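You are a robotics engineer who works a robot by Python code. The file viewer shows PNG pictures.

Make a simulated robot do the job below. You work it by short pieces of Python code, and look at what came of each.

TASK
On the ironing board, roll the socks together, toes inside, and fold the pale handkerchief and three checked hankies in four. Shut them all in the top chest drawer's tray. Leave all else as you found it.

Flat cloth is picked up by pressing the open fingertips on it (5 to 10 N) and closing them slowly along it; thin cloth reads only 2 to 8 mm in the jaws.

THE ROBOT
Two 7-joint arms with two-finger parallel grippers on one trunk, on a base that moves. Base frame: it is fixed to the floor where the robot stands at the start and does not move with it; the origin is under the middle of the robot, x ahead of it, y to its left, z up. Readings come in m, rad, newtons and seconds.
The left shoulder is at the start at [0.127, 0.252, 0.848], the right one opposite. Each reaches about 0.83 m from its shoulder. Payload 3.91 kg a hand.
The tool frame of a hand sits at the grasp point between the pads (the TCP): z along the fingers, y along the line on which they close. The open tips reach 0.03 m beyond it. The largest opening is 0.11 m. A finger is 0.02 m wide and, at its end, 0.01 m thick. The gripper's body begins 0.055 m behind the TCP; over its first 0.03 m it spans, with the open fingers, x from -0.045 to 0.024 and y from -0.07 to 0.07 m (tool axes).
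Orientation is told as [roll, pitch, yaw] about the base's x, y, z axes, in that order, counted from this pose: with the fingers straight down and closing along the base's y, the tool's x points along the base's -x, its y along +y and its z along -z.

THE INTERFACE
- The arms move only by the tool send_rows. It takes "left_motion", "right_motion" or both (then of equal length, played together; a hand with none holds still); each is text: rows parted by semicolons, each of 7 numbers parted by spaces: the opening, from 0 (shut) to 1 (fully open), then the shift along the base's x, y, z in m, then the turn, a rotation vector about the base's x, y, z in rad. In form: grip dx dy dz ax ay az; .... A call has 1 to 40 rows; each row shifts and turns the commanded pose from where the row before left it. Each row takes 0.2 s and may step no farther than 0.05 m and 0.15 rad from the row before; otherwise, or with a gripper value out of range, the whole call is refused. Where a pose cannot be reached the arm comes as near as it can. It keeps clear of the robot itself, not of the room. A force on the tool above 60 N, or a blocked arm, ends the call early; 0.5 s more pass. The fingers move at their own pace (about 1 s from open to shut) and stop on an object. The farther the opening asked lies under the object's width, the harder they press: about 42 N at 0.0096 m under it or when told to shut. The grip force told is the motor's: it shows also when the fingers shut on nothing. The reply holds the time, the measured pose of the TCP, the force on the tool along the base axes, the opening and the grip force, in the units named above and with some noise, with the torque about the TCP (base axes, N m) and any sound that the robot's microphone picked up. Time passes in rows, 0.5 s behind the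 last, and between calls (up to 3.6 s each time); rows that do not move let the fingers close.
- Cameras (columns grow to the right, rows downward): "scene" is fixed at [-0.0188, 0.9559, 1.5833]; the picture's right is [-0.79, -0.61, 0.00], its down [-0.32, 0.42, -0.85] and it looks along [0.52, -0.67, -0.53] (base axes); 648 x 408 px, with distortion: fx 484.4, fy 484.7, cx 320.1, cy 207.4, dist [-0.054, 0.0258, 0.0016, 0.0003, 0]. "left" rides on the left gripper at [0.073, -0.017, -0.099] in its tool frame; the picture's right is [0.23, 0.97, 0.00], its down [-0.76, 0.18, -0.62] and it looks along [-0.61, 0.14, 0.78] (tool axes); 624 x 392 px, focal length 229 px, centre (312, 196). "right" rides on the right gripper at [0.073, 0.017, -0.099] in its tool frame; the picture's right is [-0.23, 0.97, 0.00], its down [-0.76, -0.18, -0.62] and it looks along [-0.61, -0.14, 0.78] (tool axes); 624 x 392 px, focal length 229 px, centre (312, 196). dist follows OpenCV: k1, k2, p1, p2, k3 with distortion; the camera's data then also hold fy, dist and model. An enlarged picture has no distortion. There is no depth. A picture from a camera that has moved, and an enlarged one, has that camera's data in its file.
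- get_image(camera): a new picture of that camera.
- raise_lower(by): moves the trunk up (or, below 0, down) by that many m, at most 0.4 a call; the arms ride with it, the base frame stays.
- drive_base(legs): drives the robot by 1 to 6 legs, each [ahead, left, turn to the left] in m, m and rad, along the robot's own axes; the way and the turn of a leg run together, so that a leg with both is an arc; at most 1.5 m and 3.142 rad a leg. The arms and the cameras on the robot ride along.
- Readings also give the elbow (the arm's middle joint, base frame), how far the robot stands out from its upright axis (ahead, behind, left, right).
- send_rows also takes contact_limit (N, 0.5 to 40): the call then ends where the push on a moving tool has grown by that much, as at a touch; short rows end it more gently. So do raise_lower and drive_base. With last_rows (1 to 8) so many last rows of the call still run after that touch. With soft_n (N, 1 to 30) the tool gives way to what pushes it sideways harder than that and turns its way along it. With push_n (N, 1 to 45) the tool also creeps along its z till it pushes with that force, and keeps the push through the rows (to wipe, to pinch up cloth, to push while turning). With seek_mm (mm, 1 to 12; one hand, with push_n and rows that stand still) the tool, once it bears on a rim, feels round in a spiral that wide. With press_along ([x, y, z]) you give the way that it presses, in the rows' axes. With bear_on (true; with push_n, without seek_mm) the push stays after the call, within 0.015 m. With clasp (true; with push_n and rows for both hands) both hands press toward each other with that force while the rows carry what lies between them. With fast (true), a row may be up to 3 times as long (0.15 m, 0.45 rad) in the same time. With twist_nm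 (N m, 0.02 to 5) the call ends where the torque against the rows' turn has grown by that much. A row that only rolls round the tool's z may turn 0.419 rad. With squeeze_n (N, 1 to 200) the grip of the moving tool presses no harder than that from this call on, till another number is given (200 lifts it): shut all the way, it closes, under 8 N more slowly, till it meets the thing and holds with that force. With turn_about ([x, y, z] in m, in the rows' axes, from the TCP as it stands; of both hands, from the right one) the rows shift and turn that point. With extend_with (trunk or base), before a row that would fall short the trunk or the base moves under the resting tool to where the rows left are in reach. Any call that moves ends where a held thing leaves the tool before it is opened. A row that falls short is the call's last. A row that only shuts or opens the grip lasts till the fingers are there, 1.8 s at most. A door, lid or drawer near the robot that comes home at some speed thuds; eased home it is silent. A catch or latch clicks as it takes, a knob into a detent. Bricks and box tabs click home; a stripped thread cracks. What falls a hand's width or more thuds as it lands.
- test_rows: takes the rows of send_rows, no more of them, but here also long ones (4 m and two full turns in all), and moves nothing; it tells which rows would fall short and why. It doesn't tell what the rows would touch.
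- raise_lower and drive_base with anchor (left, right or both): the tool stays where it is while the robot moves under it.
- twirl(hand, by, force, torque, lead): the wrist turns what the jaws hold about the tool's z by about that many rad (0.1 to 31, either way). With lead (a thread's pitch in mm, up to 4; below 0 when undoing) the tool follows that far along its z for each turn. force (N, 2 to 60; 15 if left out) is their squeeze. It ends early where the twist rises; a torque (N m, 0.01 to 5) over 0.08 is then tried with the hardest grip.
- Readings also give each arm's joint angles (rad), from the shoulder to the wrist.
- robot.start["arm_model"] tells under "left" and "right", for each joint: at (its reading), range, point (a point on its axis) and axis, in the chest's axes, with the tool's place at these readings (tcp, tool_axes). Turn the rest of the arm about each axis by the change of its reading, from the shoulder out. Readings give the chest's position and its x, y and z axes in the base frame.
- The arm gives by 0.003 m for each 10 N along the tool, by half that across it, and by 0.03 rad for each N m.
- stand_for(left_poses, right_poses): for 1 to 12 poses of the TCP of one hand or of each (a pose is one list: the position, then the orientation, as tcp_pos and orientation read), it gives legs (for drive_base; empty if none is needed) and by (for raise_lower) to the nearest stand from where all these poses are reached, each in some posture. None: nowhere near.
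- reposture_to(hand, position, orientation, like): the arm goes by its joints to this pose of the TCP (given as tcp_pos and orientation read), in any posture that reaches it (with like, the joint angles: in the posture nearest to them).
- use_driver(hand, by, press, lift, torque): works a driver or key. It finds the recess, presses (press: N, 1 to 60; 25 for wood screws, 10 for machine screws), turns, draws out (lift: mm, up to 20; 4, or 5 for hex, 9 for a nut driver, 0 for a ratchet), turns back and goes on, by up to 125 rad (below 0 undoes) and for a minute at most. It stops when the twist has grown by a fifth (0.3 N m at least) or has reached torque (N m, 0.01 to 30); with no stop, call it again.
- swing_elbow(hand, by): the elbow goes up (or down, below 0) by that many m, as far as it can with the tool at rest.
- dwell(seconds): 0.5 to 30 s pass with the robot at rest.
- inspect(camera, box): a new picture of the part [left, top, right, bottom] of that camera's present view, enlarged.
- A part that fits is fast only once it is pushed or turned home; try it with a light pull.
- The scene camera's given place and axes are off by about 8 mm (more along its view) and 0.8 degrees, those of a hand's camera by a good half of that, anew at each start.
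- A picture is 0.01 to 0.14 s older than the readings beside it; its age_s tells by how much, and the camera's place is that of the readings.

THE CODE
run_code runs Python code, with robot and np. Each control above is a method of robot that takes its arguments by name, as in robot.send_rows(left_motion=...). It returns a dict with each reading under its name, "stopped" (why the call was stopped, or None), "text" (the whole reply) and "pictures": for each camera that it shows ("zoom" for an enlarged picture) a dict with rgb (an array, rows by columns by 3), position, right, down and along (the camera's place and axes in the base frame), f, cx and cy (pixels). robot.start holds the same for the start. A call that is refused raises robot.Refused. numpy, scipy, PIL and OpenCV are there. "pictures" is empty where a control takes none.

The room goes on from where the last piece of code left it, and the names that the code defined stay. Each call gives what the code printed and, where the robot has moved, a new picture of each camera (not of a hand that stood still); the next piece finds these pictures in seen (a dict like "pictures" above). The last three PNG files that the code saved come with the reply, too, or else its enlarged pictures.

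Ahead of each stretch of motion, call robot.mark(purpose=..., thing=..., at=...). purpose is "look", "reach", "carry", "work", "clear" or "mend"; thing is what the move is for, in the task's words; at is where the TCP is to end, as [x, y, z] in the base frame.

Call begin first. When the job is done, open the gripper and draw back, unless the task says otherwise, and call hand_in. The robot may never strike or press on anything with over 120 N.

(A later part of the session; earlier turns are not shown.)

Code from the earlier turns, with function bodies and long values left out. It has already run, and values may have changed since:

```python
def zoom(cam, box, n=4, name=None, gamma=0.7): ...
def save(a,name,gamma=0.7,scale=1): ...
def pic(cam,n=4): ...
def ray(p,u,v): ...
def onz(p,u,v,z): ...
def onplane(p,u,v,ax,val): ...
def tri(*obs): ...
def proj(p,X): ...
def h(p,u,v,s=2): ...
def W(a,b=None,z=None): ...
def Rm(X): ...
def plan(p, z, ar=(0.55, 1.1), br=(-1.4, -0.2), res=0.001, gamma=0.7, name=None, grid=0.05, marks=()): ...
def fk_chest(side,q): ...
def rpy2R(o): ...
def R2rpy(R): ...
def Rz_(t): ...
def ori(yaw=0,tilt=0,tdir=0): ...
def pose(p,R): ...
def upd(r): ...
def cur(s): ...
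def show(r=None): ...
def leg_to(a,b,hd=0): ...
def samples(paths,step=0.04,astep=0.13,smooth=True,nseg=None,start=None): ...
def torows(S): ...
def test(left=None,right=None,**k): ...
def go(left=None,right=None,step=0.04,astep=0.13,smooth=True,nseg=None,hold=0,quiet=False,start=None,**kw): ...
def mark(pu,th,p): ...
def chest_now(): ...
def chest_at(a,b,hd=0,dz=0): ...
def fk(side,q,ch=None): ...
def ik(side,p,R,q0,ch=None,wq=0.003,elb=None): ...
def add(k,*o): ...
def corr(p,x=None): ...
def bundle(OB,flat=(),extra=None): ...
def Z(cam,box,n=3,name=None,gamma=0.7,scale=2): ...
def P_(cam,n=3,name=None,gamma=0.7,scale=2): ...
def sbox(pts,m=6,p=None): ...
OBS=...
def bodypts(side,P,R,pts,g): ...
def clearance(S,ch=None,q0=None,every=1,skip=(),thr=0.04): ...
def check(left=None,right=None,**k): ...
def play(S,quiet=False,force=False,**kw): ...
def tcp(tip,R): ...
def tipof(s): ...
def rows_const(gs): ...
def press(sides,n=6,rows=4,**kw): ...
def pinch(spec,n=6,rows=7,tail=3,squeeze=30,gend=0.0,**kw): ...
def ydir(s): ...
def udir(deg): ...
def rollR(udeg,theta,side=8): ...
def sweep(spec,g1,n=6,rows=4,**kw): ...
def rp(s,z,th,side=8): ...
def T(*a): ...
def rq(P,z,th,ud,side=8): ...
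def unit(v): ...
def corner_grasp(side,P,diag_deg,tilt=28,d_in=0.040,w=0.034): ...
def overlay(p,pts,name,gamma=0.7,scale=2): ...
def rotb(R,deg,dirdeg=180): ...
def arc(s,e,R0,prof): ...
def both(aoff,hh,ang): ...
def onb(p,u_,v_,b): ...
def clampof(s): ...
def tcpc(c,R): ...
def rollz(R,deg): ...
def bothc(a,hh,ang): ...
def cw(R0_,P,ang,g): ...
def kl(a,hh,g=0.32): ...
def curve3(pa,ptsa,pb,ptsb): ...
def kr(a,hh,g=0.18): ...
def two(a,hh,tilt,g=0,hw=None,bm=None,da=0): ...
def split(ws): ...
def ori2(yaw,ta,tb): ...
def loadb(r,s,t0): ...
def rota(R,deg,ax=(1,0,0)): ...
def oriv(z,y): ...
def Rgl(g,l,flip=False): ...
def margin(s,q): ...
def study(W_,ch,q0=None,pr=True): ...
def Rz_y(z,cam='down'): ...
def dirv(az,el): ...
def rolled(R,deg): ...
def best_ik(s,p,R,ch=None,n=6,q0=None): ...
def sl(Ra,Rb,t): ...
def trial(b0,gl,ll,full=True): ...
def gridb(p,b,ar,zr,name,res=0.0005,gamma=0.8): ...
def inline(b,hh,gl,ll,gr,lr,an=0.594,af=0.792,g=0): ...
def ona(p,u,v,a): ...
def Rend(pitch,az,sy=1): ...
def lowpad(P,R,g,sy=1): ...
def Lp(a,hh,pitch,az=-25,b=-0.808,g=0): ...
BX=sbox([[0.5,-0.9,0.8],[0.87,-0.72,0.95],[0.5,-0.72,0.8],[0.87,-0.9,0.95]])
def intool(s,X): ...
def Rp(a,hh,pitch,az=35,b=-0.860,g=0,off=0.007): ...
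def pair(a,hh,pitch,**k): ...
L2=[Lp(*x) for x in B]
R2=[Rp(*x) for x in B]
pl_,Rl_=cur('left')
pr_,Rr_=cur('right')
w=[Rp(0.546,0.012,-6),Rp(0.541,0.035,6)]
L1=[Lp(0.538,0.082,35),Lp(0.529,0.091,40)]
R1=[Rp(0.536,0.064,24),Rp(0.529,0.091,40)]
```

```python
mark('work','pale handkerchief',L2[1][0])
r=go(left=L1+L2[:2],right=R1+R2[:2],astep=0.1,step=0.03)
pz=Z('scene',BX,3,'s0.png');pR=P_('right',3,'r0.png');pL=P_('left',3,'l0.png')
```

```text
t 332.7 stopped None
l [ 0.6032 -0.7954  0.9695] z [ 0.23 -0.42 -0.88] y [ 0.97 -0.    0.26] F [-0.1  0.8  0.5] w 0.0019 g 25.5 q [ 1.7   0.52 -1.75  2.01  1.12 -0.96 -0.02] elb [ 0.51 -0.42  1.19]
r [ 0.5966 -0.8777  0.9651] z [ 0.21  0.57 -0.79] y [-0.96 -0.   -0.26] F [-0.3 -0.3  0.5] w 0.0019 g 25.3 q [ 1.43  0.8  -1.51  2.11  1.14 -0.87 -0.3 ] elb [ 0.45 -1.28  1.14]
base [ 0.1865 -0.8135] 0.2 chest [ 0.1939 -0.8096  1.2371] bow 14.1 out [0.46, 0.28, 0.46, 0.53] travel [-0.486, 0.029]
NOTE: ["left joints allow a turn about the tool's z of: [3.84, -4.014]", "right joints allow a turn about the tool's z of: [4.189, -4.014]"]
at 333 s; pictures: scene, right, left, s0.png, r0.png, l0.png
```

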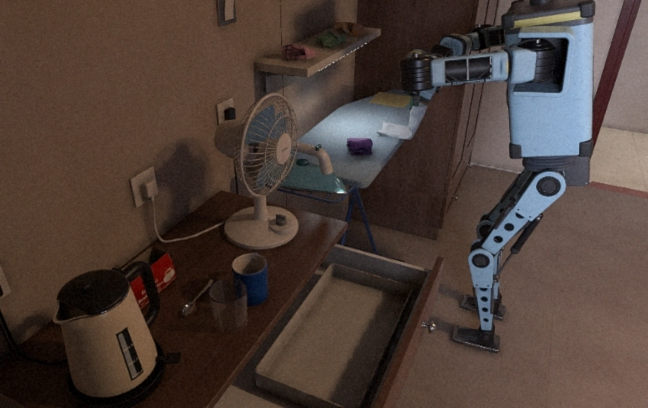

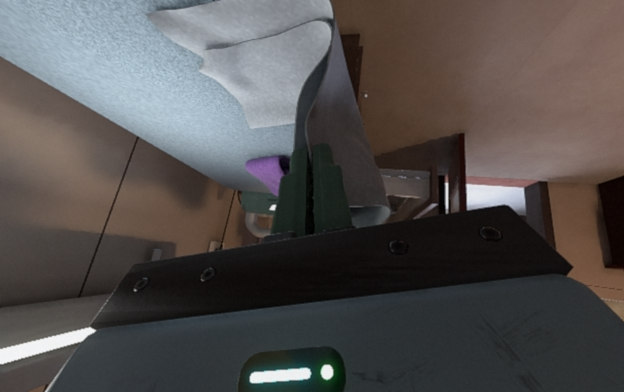

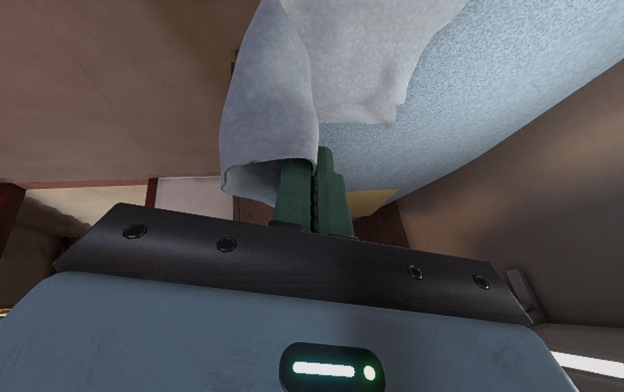

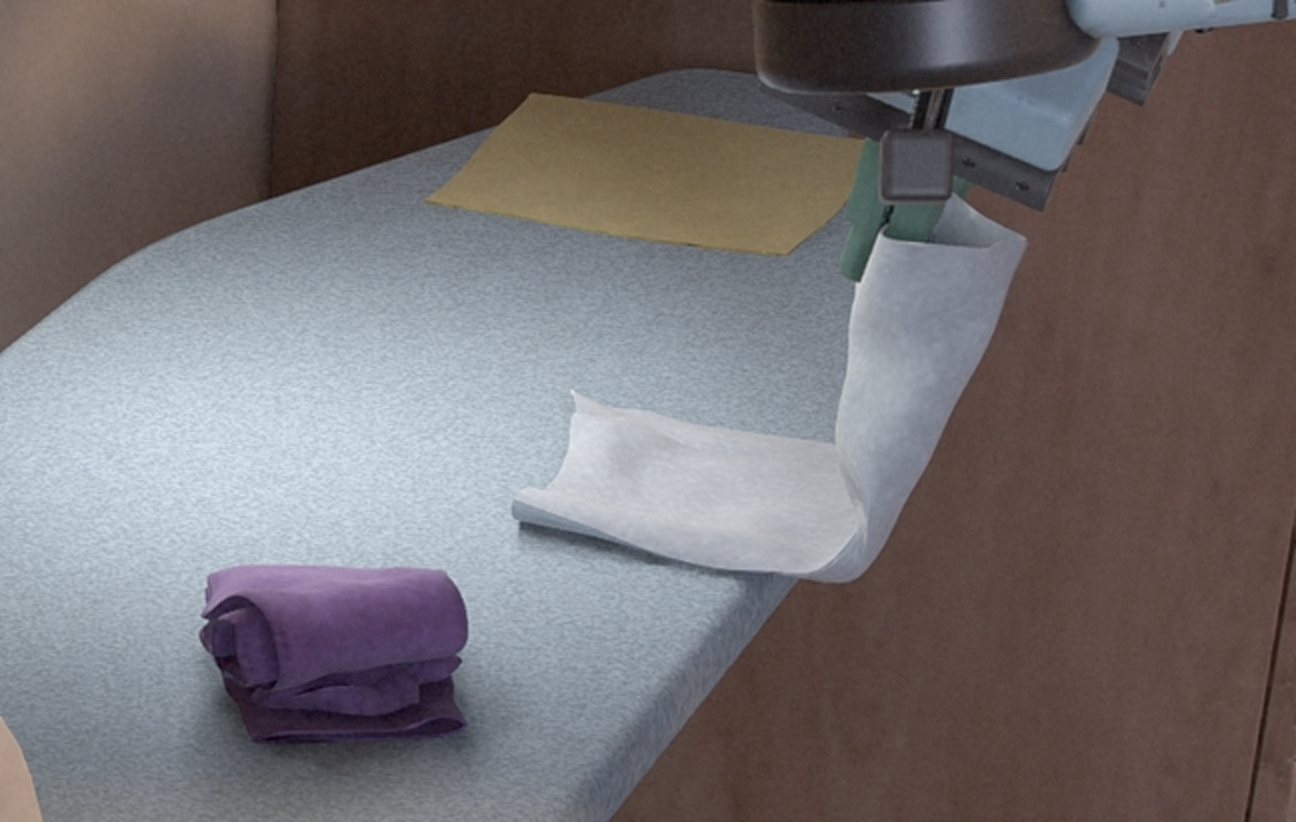

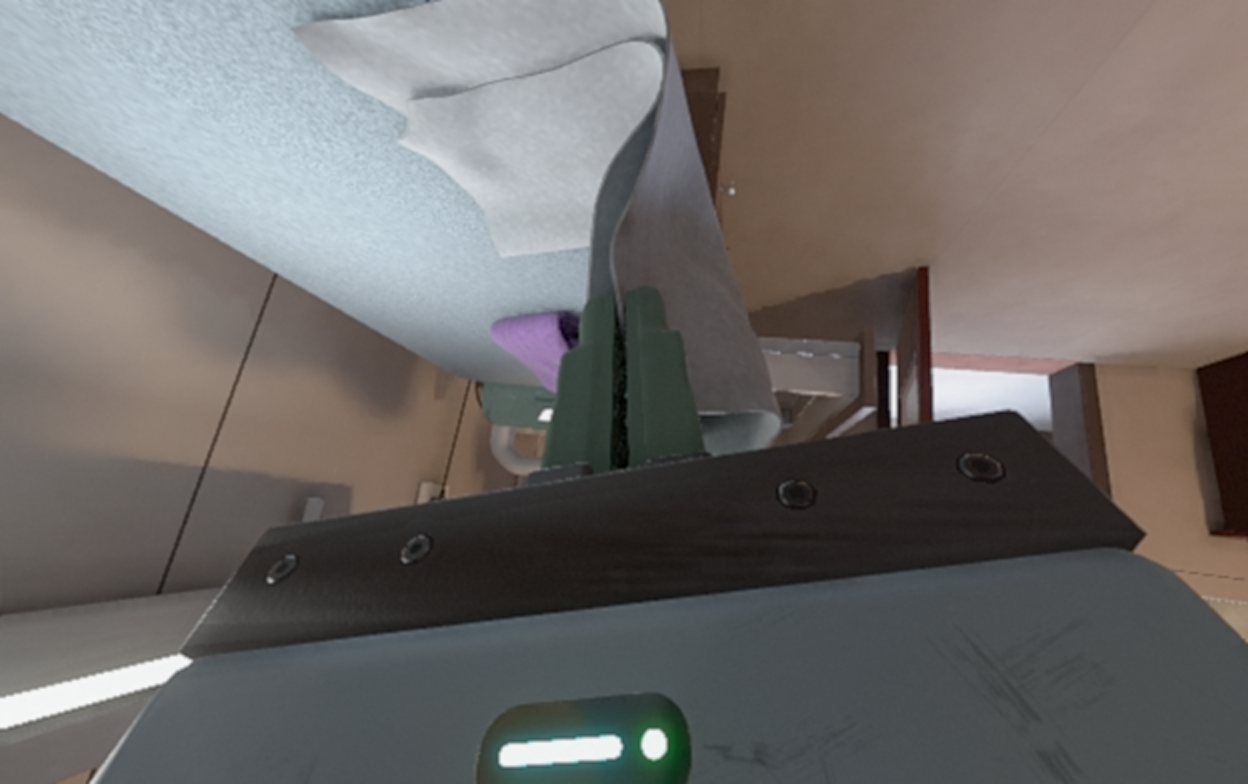

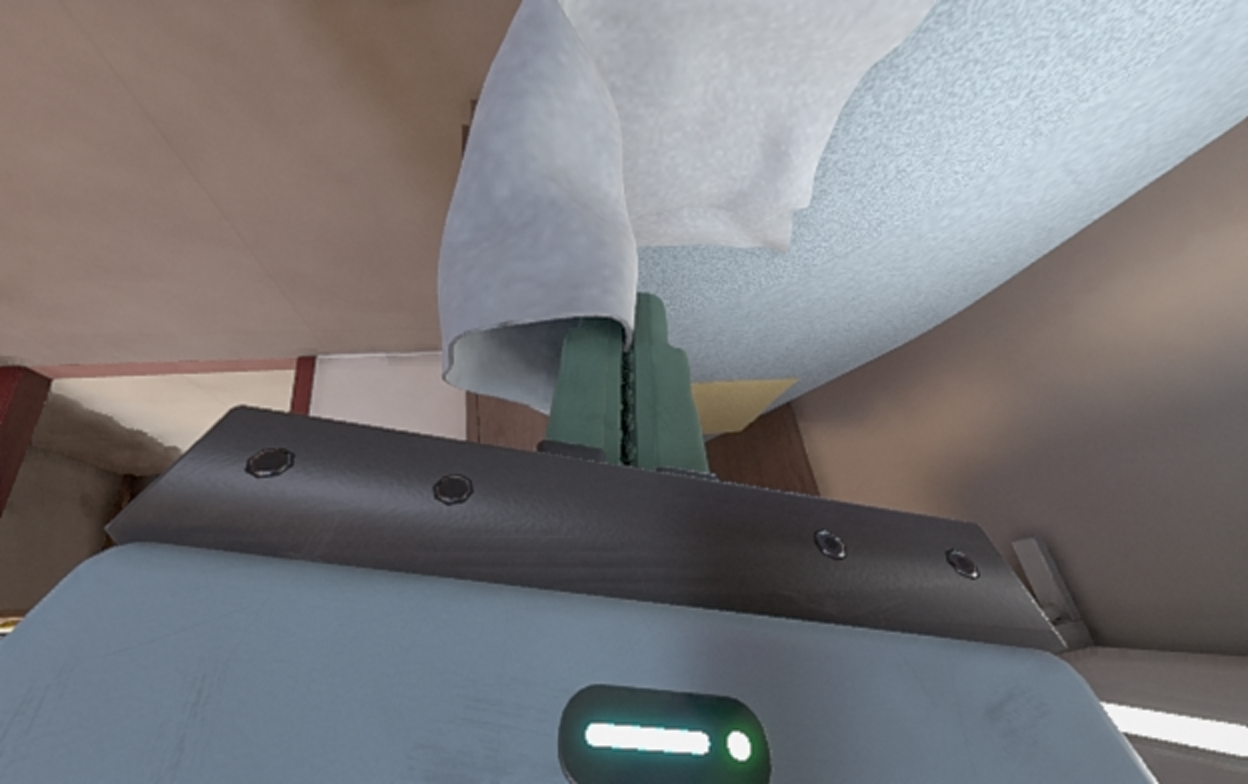

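```python
print('bot corner',T(h(pz,573,391),h(pR,296,30),h(pL,790,250)))
print('top corner',T(h(pR,410,99),h(pL,810,207)), Rm(onz(pR,410/2,99/2,0.842)))
print('tube far',T(h(pz,514,508),h(pR,502,255)))
print('crease top',T(h(pz,1025,240),h(pL,446,378)))
print('left jaw edge',T(h(pz,885,236),h(pL,620,325)), intool('left',T(h(pz,885,236),h(pL,620,325))[0]))
print('loop low',Rm(onb(pz,840/2,582/2,-0.76)) if False else '')
print(tipof('left'),tipof('right'))
```

```text
bot corner (array([ 0.7421, -0.8823,  0.8399]), [0.0034, 0.0059, 0.0067])
top corner (array([ 0.7288, -0.8442,  0.8356]), [0.0128, 0.0128]) [ 0.706  -0.8571  0.842 ]
tube far (array([ 0.7173, -0.7456,  0.8466]), [0.0012, 0.0012])
crease top (array([ 0.5534, -0.8196,  0.9548]), [0.0012, 0.0012])
left jaw edge (array([ 0.5951, -0.7701,  0.9673]), [0.0016, 0.0016]) [ 0.0229 -0.0084 -0.0406]
loop low 
[ 0.6102 -0.8081  0.9432] [ 0.603  -0.8605  0.9414]
at 333 s; pictures: none, as the robot has not moved
```

```python
for pf in (122,116,110):
    B=[(0.652,0.085,91),(0.681,0.052,pf-12),(0.694,0.022,pf)]
    L3=[Lp(*x,b=b) for x,b in zip(B,(-0.806,-0.803,-0.801))];R3=[Rp(x[0]+da,*x[1:],b=b) for x,b,da in zip(B,(-0.862,-0.863,-0.864),(0.002,0.005,0.008))]
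    if check(left=L3,right=R3,astep=0.1): break
print(pf)
mark('work','pale handkerchief',L3[-1][0])
r=go(left=L3,right=R3,astep=0.1,step=0.025)
BX2=sbox([[0.58,-0.9,0.82],[0.8,-0.72,0.93],[0.58,-0.72,0.82],[0.8,-0.9,0.93]])
pz=Z('scene',BX2,3,'s0.png');pR=P_('right',3,'r0.png');pL=P_('left',3,'l0.png')
```

```text
TEST 10 rows: every row is in reach
left ik err 0.0004 q [ 1.47 -0.08 -1.5   0.35  1.98 -1.59 -1.09] elb [ 0.52 -0.61  1.12]
right ik err 0.0001 q [ 1.38  0.23 -1.35  0.71  2.   -1.51 -1.03] elb [ 0.52 -1.11  1.1 ]
hands (0.06, 'body', 'body', 0)
near: {('right', 'ward'): (0.026, 'elbow', 0), ('right', 'board'): (0.039, 'body', 10)}
122
t 335.7 stopped None
l [ 0.7077 -0.7882  0.8794] z [-0.48 -0.42 -0.77] y [ 0.85 -0.   -0.53] F [0.5 0.5 0.5] w 0.0019 g 25.4 q [ 1.48 -0.07 -1.56  0.37  2.04 -1.58 -1.09] elb [ 0.52 -0.61  1.12]
r [ 0.7087 -0.8808  0.8812] z [-0.43  0.58 -0.69] y [-0.85  0.    0.53] F [-0.1 -0.5  0.6] w 0.0019 g 25.2 q [ 1.4   0.23 -1.41  0.72  2.05 -1.49 -1.03] elb [ 0.52 -1.11  1.1 ]
base [ 0.1865 -0.8135] 0.2 chest [ 0.1942 -0.8096  1.2374] bow 14.0 out [0.67, 0.28, 0.31, 0.37] travel [-0.486, 0.029]
NOTE: ["left joints allow a turn about the tool's z of: [1.92, -4.189]", "right joints allow a turn about the tool's z of: [4.189, -1.92]"]
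at 336 s; pictures: scene, right, left, s0.png, r0.png, l0.png
```

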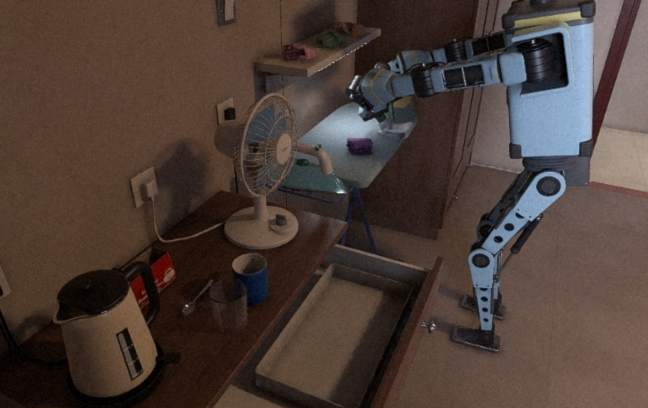

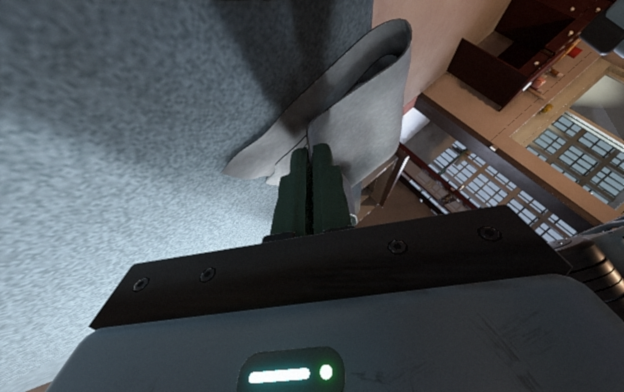

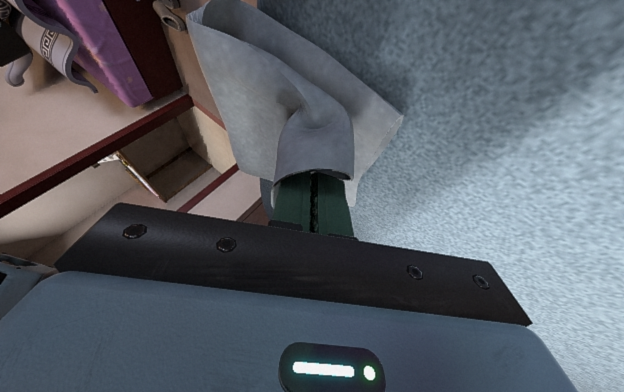

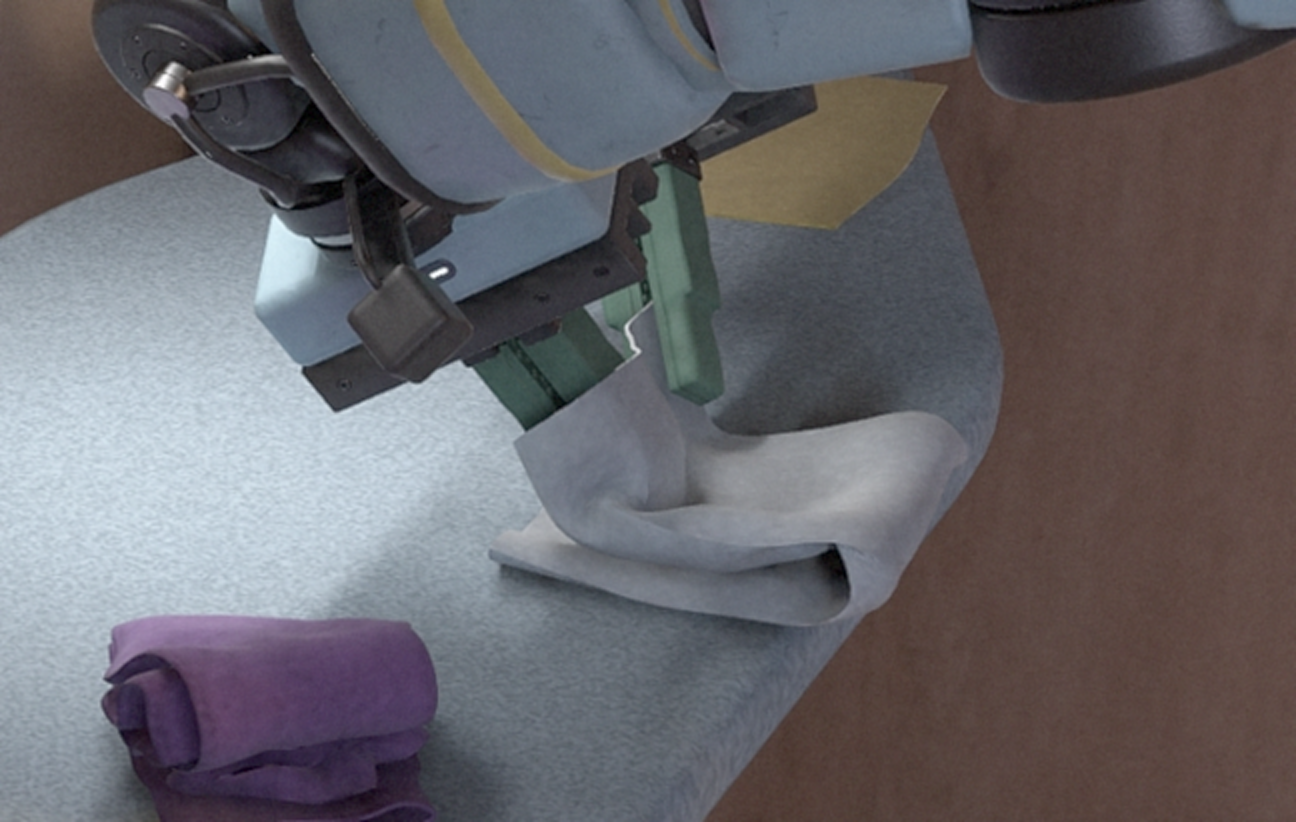

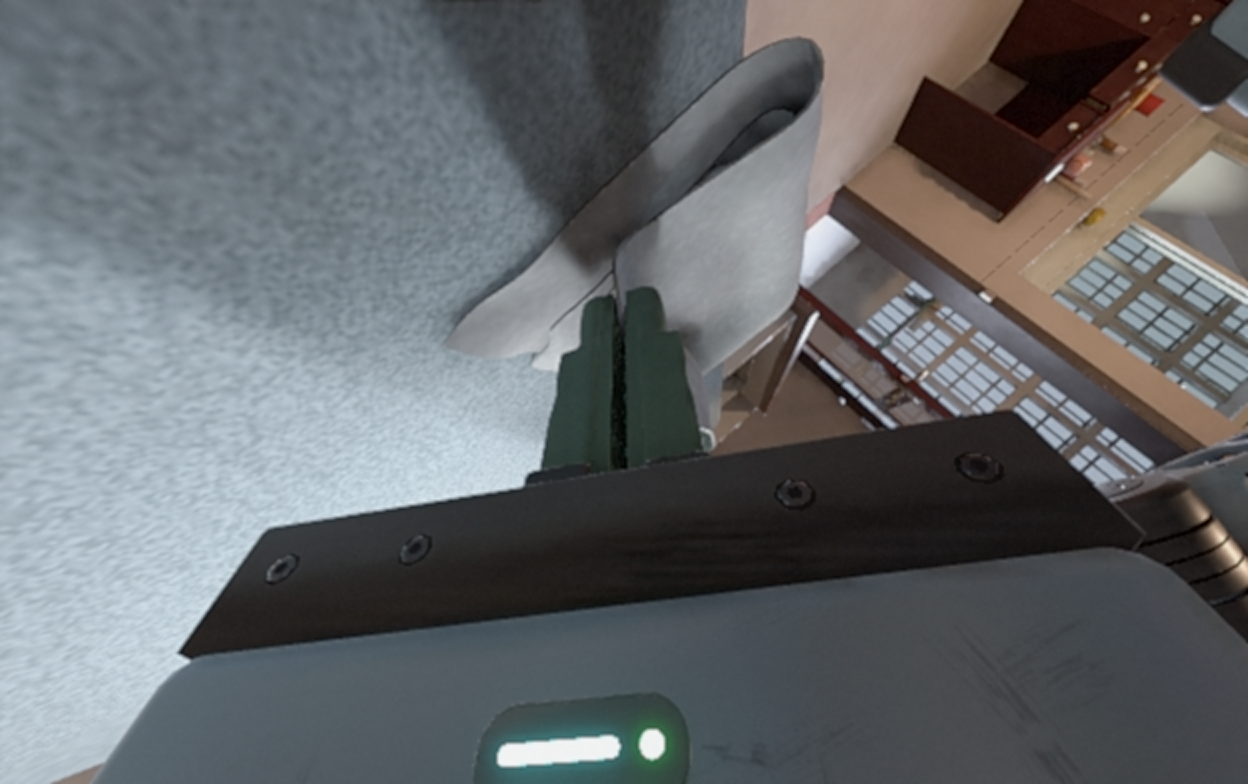

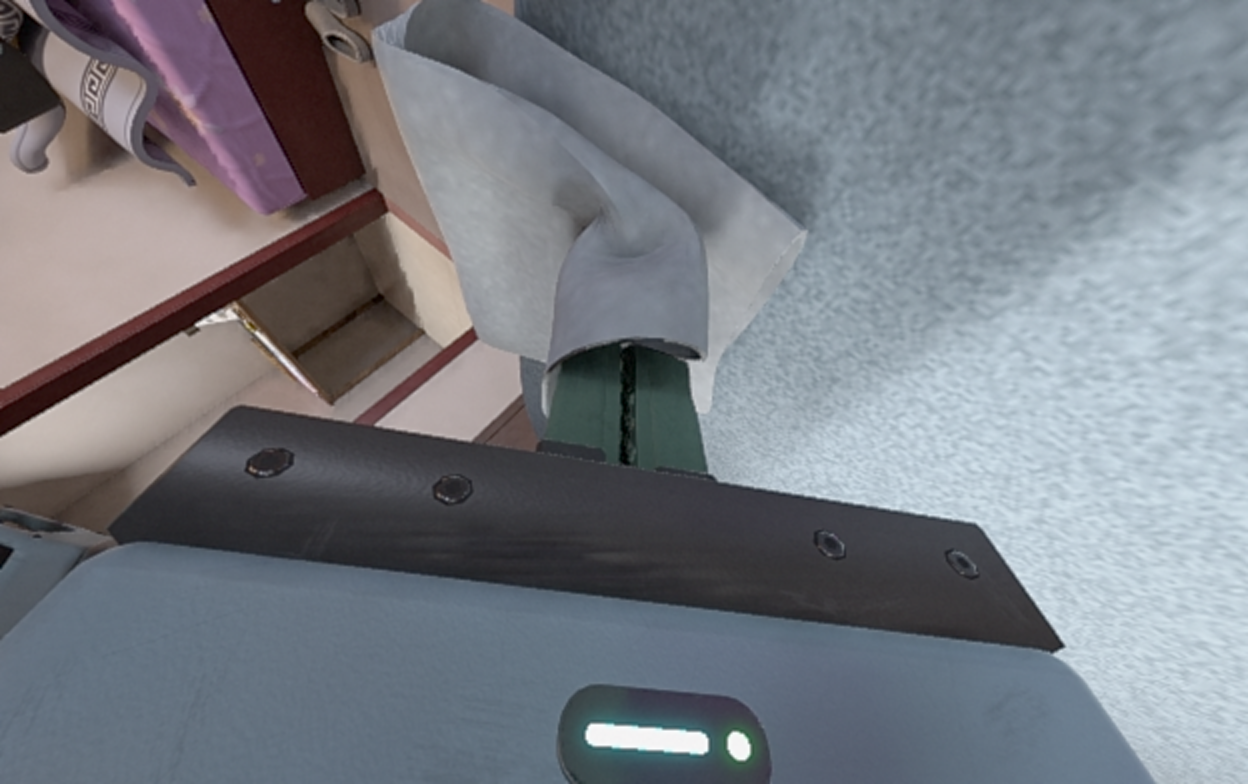

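```python
w=[Lp(0.694,0.022,122,b=-0.801,g=0.13),Lp(0.706,0.036,115,b=-0.788,g=0.15),Lp(0.716,0.062,104,b=-0.770,g=0.15),Lp(0.712,0.10,90,b=-0.745,g=0.2)]
if check(left=w,nseg=[2,0,0,0]):
    mark('clear','pale handkerchief',w[-1][0])
    r=go(left=w,nseg=[2,0,0,0],step=0.02,astep=0.1)
    pz=Z('scene',BX2,3,'s0.png');pR=P_('right',3,'r0.png');pL=P_('left',3,'l0.png')
```

```text
TEST 7 rows: every row is in reach
left ik err 0.0001 q [ 1.62  0.5  -1.58  1.45  1.69 -1.11 -0.7 ] elb [ 0.51 -0.42  1.17]
right ik err 0.0000 q [ 1.4   0.23 -1.41  0.72  2.05 -1.49 -1.03] elb [ 0.52 -1.11  1.1 ]
hands (0.07, 'body', 'body', 2)
near: {('right', 'board'): (0.038, 'body', 0)}
t 338.0 stopped None
l [ 0.7125 -0.7325  0.9624] z [ 0.   -0.42 -0.91] y [1.   0.01 0.  ] F [-0.2  0.7  0.4] w 0.0205 g 0.1 q [ 1.68  0.5  -1.66  1.45  1.75 -1.05 -0.71] elb [ 0.51 -0.42  1.19]
r [ 0.7089 -0.8809  0.8812] z [-0.43  0.58 -0.69] y [-0.85  0.    0.53] F [ 0.1 -0.2  0.8] w 0.0019 g 25.7 q [ 1.39  0.22 -1.41  0.7   2.05 -1.49 -1.04] elb [ 0.52 -1.11  1.1 ]
base [ 0.1865 -0.8135] 0.2 chest [ 0.1936 -0.8095  1.2381] bow 13.8 out [0.66, 0.28, 0.45, 0.37] travel [-0.486, 0.029]
NOTE: ["left joints allow a turn about the tool's z of: [2.269, -4.189]"]
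at 338 s; pictures: scene, left, s0.png, r0.png, l0.png
```

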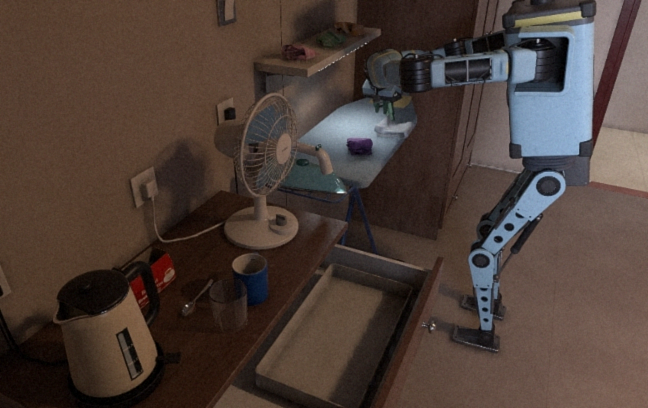

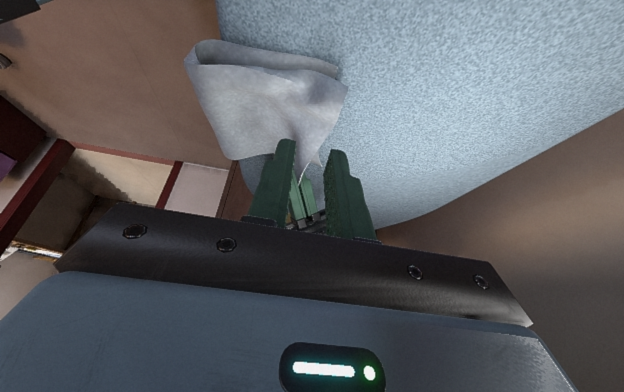

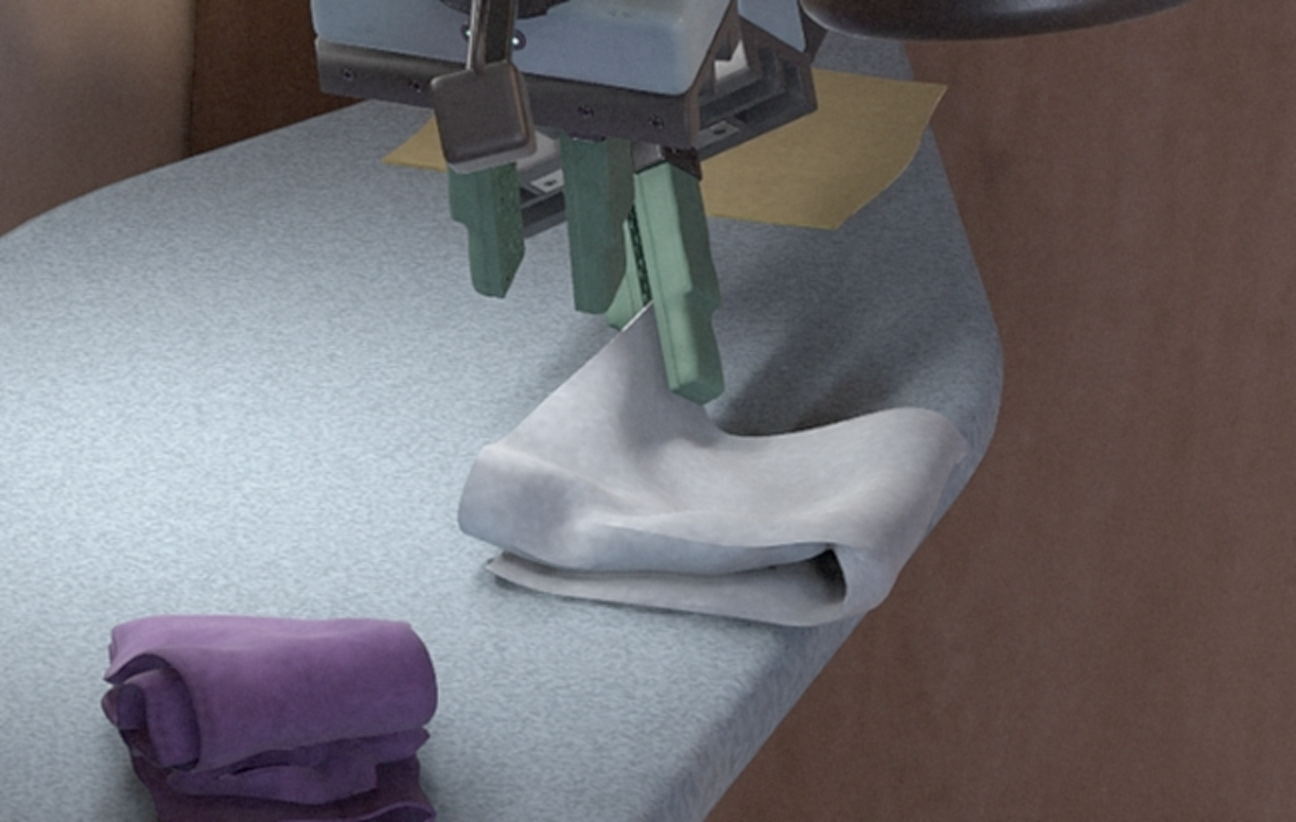

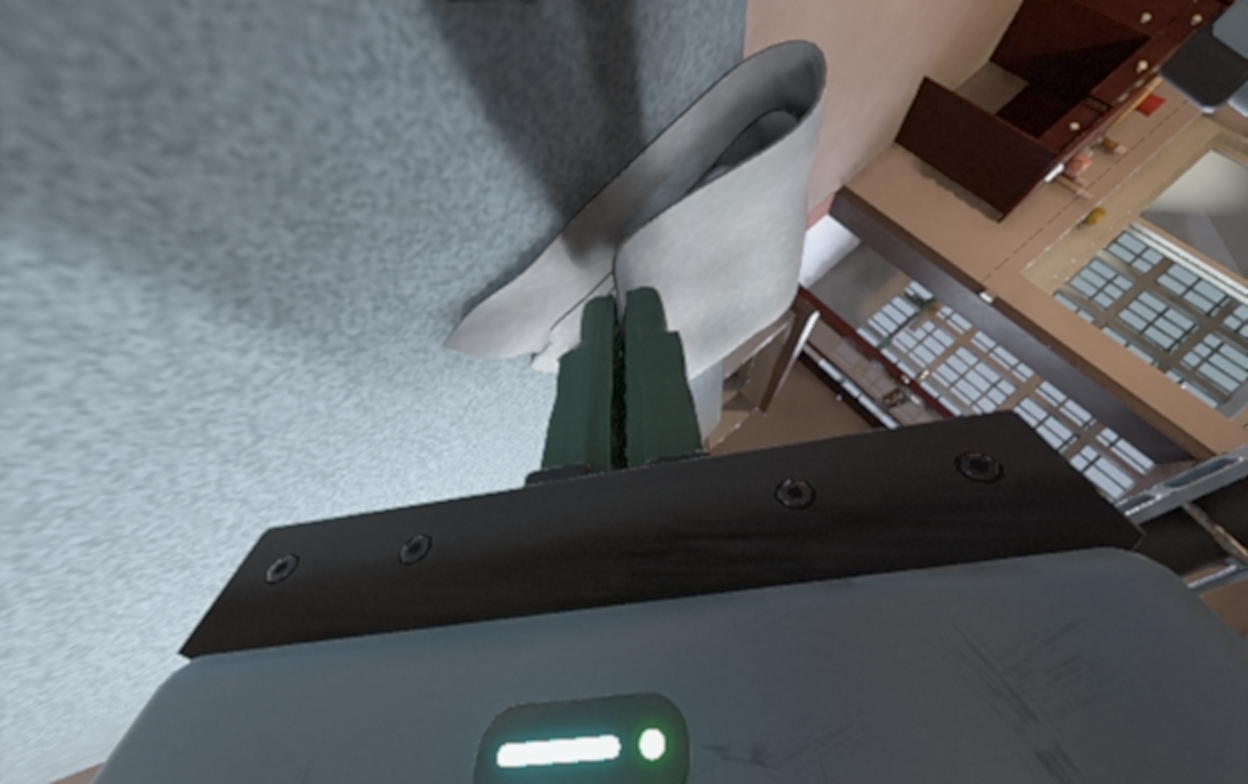

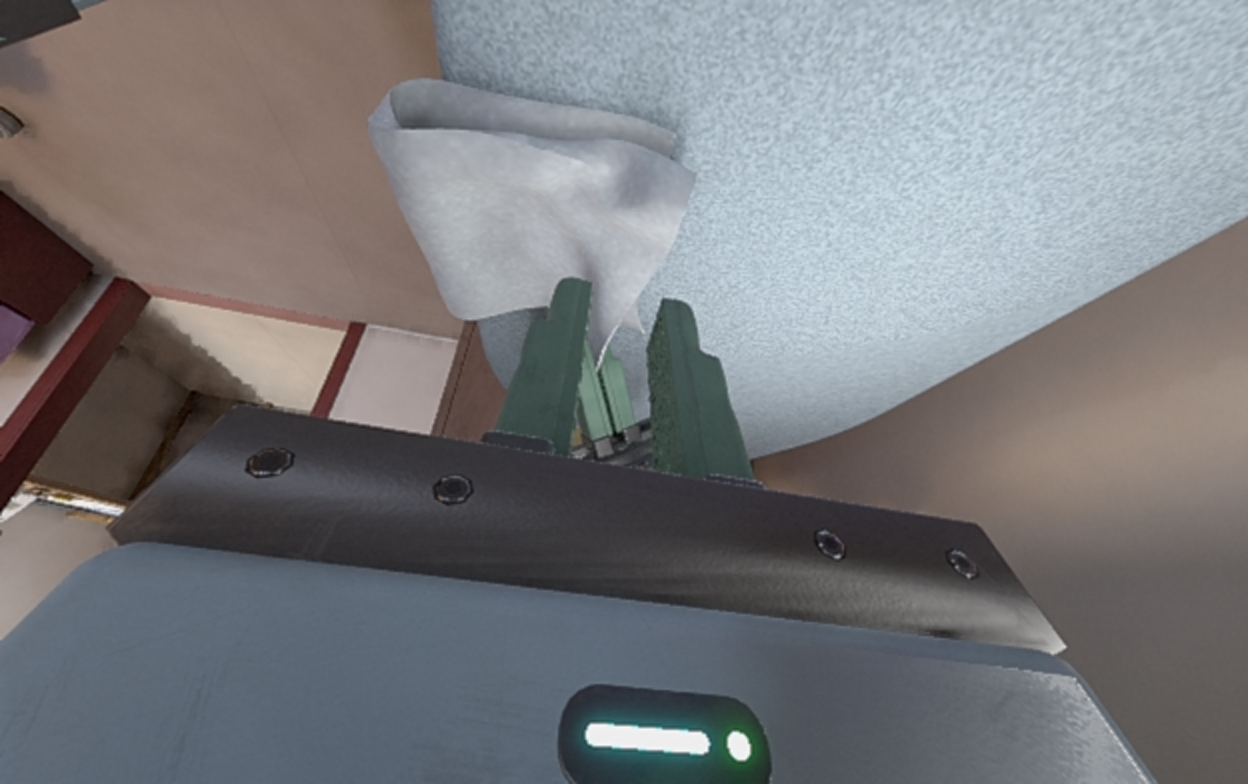

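```python
w=[Rp(0.705,0.019,122,b=-0.864,g=0.13),Rp(0.720,0.030,116,b=-0.876,g=0.15),Rp(0.735,0.052,106,b=-0.895,g=0.15),Rp(0.735,0.09,92,b=-0.92,g=0.2,az=25)]
if check(right=w,nseg=[2,0,0,0]):
    mark('clear','pale handkerchief',w[-1][0])
    r=go(right=w,nseg=[2,0,0,0],step=0.02,astep=0.1)
    pz=Z('scene',BX2,3,'s0.png');pR=P_('right',3,'r0.png');pL=P_('left',3,'l0.png')
```

```text
TEST 8 rows: every row is in reach
right ik err 0.0000 q [ 1.54  0.57 -1.46  1.37  1.7  -1.2  -0.84] elb [ 0.5  -1.21  1.16]
left ik err 0.0000 q [ 1.68  0.5  -1.67  1.45  1.75 -1.05 -0.7 ] elb [ 0.51 -0.42  1.19]
hands (0.133, 'fing', 'body', 2)
near: {('right', 'board'): (0.036, 'body', 2)}
t 340.4 stopped None
l [ 0.7125 -0.7325  0.9624] z [ 0.   -0.43 -0.9 ] y [1. 0. 0.] F [0.2 0.7 0.2] w 0.0205 g 0.1 q [ 1.68  0.5  -1.66  1.45  1.76 -1.05 -0.71] elb [ 0.51 -0.42  1.19]
r [ 0.7295 -0.9329  0.9531] z [-0.03  0.42 -0.91] y [-1.    0.01  0.03] F [-0.1 -0.7  0.7] w 0.0218 g 0.0 q [ 1.57  0.57 -1.51  1.37  1.73 -1.18 -0.83] elb [ 0.5  -1.21  1.16]
base [ 0.1866 -0.8135] 0.2 chest [ 0.194  -0.8096  1.2376] bow 14.0 out [0.6, 0.28, 0.45, 0.48] travel [-0.486, 0.029]
NOTE: ["right joints allow a turn about the tool's z of: [3.84, -2.094]"]
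at 340 s; pictures: scene, right, s0.png, r0.png, l0.png
```

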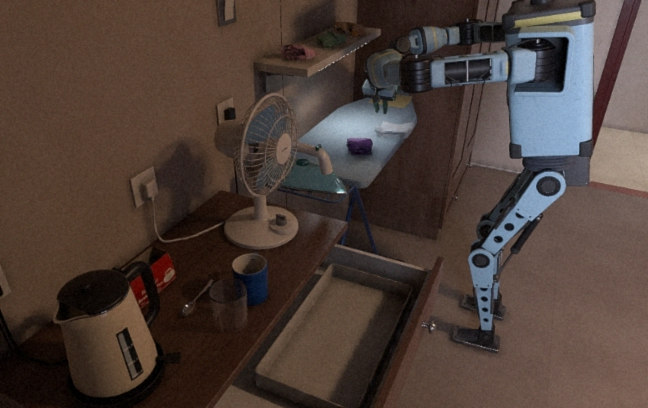

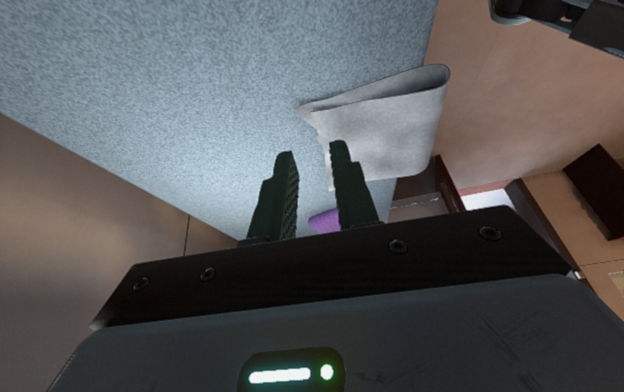

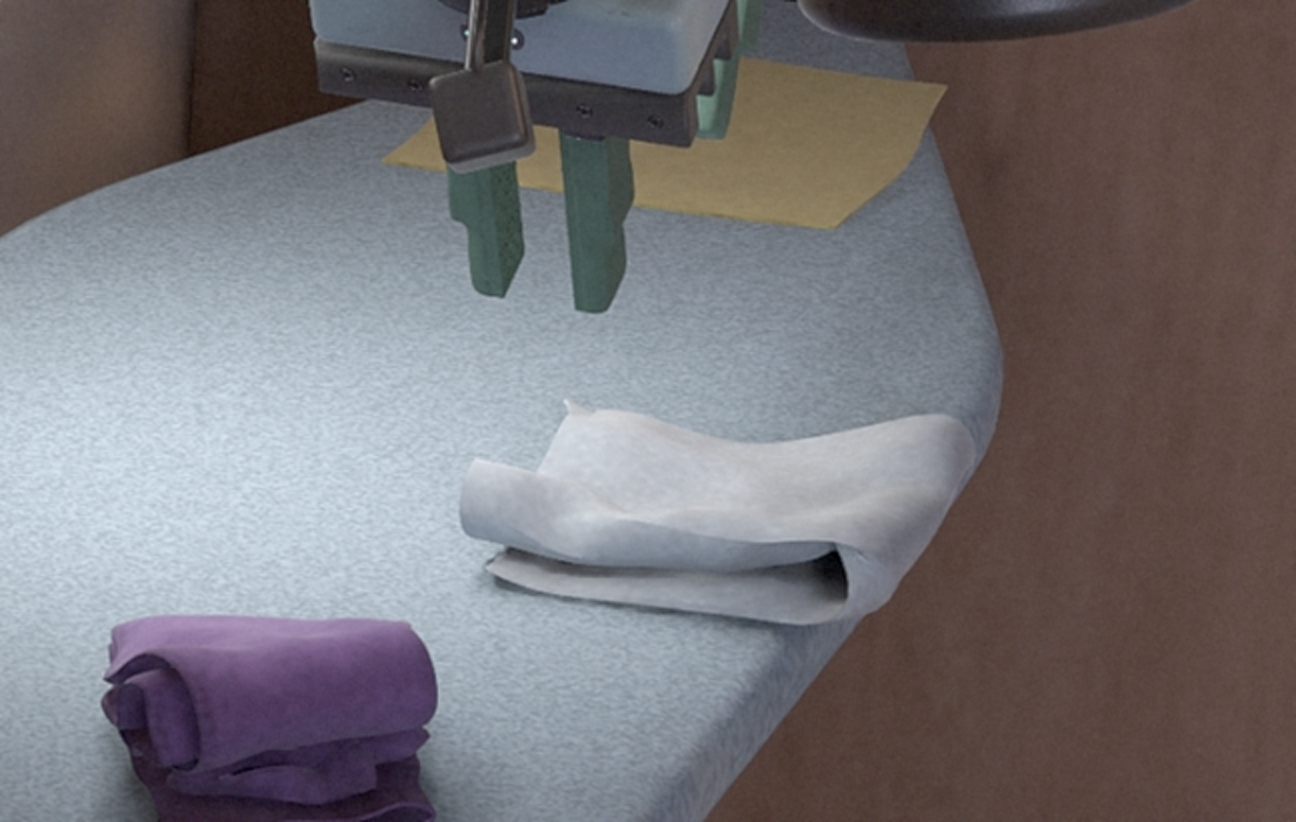

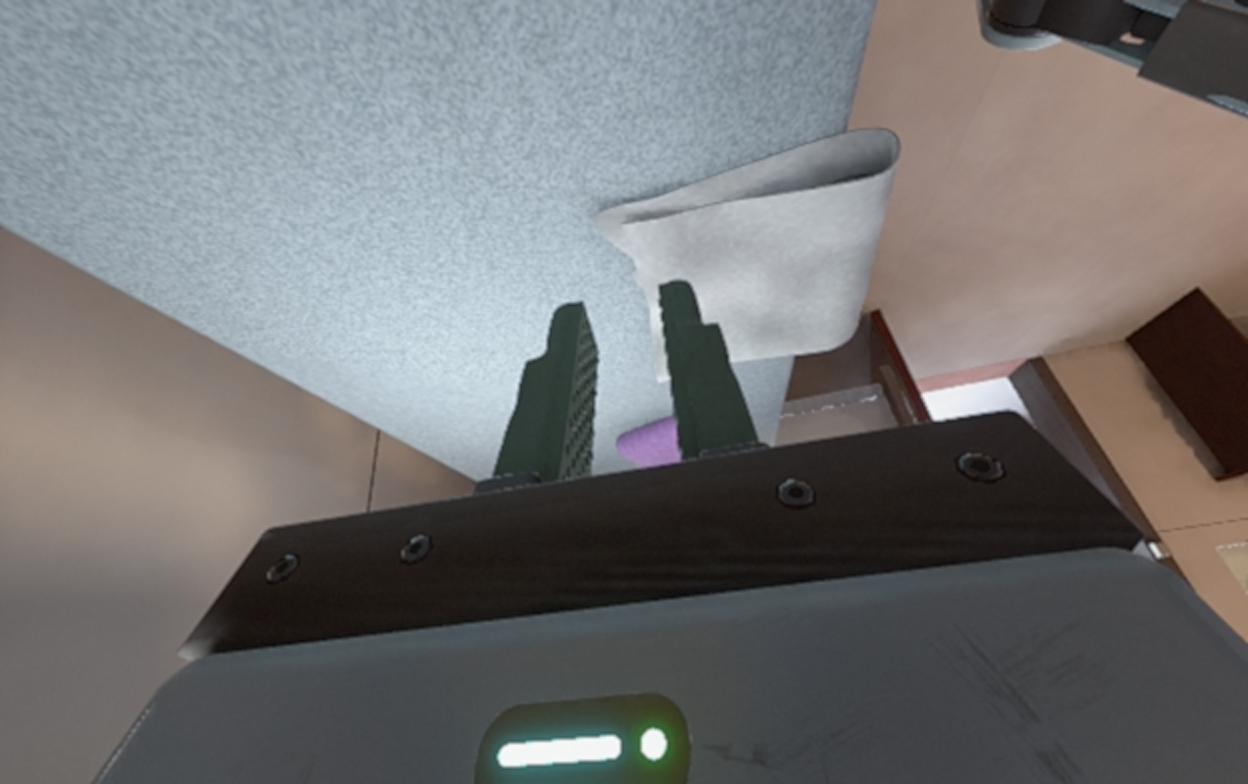

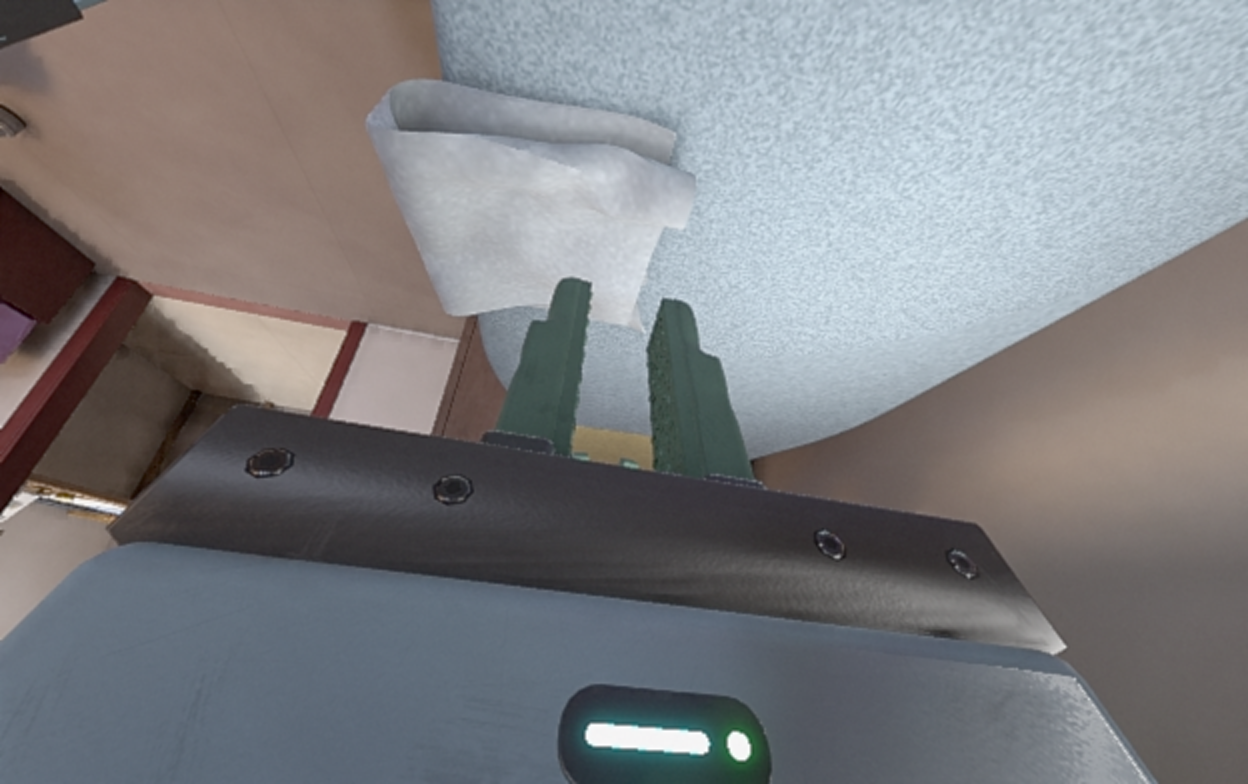

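```python
ps=Z('scene',sbox([[0.65,-0.68,0.82],[0.83,-0.5,0.9],[0.65,-0.5,0.82],[0.83,-0.68,0.9]],2),4,'s0.png',gamma=0.6)
psh=Z('scene',sbox([[0.86,-1.1,1.14],[1.06,-0.48,1.22],[0.86,-0.48,1.14],[1.06,-1.1,1.22]],2),5,'s1.png',gamma=0.6)
print(OBS)
```

```text
{'shelf': ([0.865, -1.165, 1.117], [1.07, -0.44, 1.151]), 'wall': ([1.068, -2, 0], [1.2, 1, 2]), 'brk1': ([0.93, -0.52, 1.09], [1.07, -0.48, 1.125]), 'brk2': ([0.93, -1.12, 1.09], [1.07, -1.08, 1.125]), 'ironbody': ([0.66, -0.378, 0.8], [0.93, -0.22, 0.885]), 'ironhandle': ([0.715, -0.32, 0.85], [0.93, -0.27, 0.972]), 'fan': ([0.68, -0.17, 0.8], [0.97, 0.12, 1.23]), 'ward': ([0.49, -2.2, 0], [1.07, -1.36, 2]), 'board': ([0.615, -1.33, 0.79], [0.968, -0.375, 0.832]), 'chest': ([0.61, -0.185, 0], [1.07, 0.69, 0.798]), 'dfront': ([0.29, -0.17, 0.59], [0.343, 0.66, 0.77]), 'dside': ([0.33, -0.15, 0.6], [0.62, -0.125, 0.745])}
at 340 s; pictures: s0.png, s1.png
```

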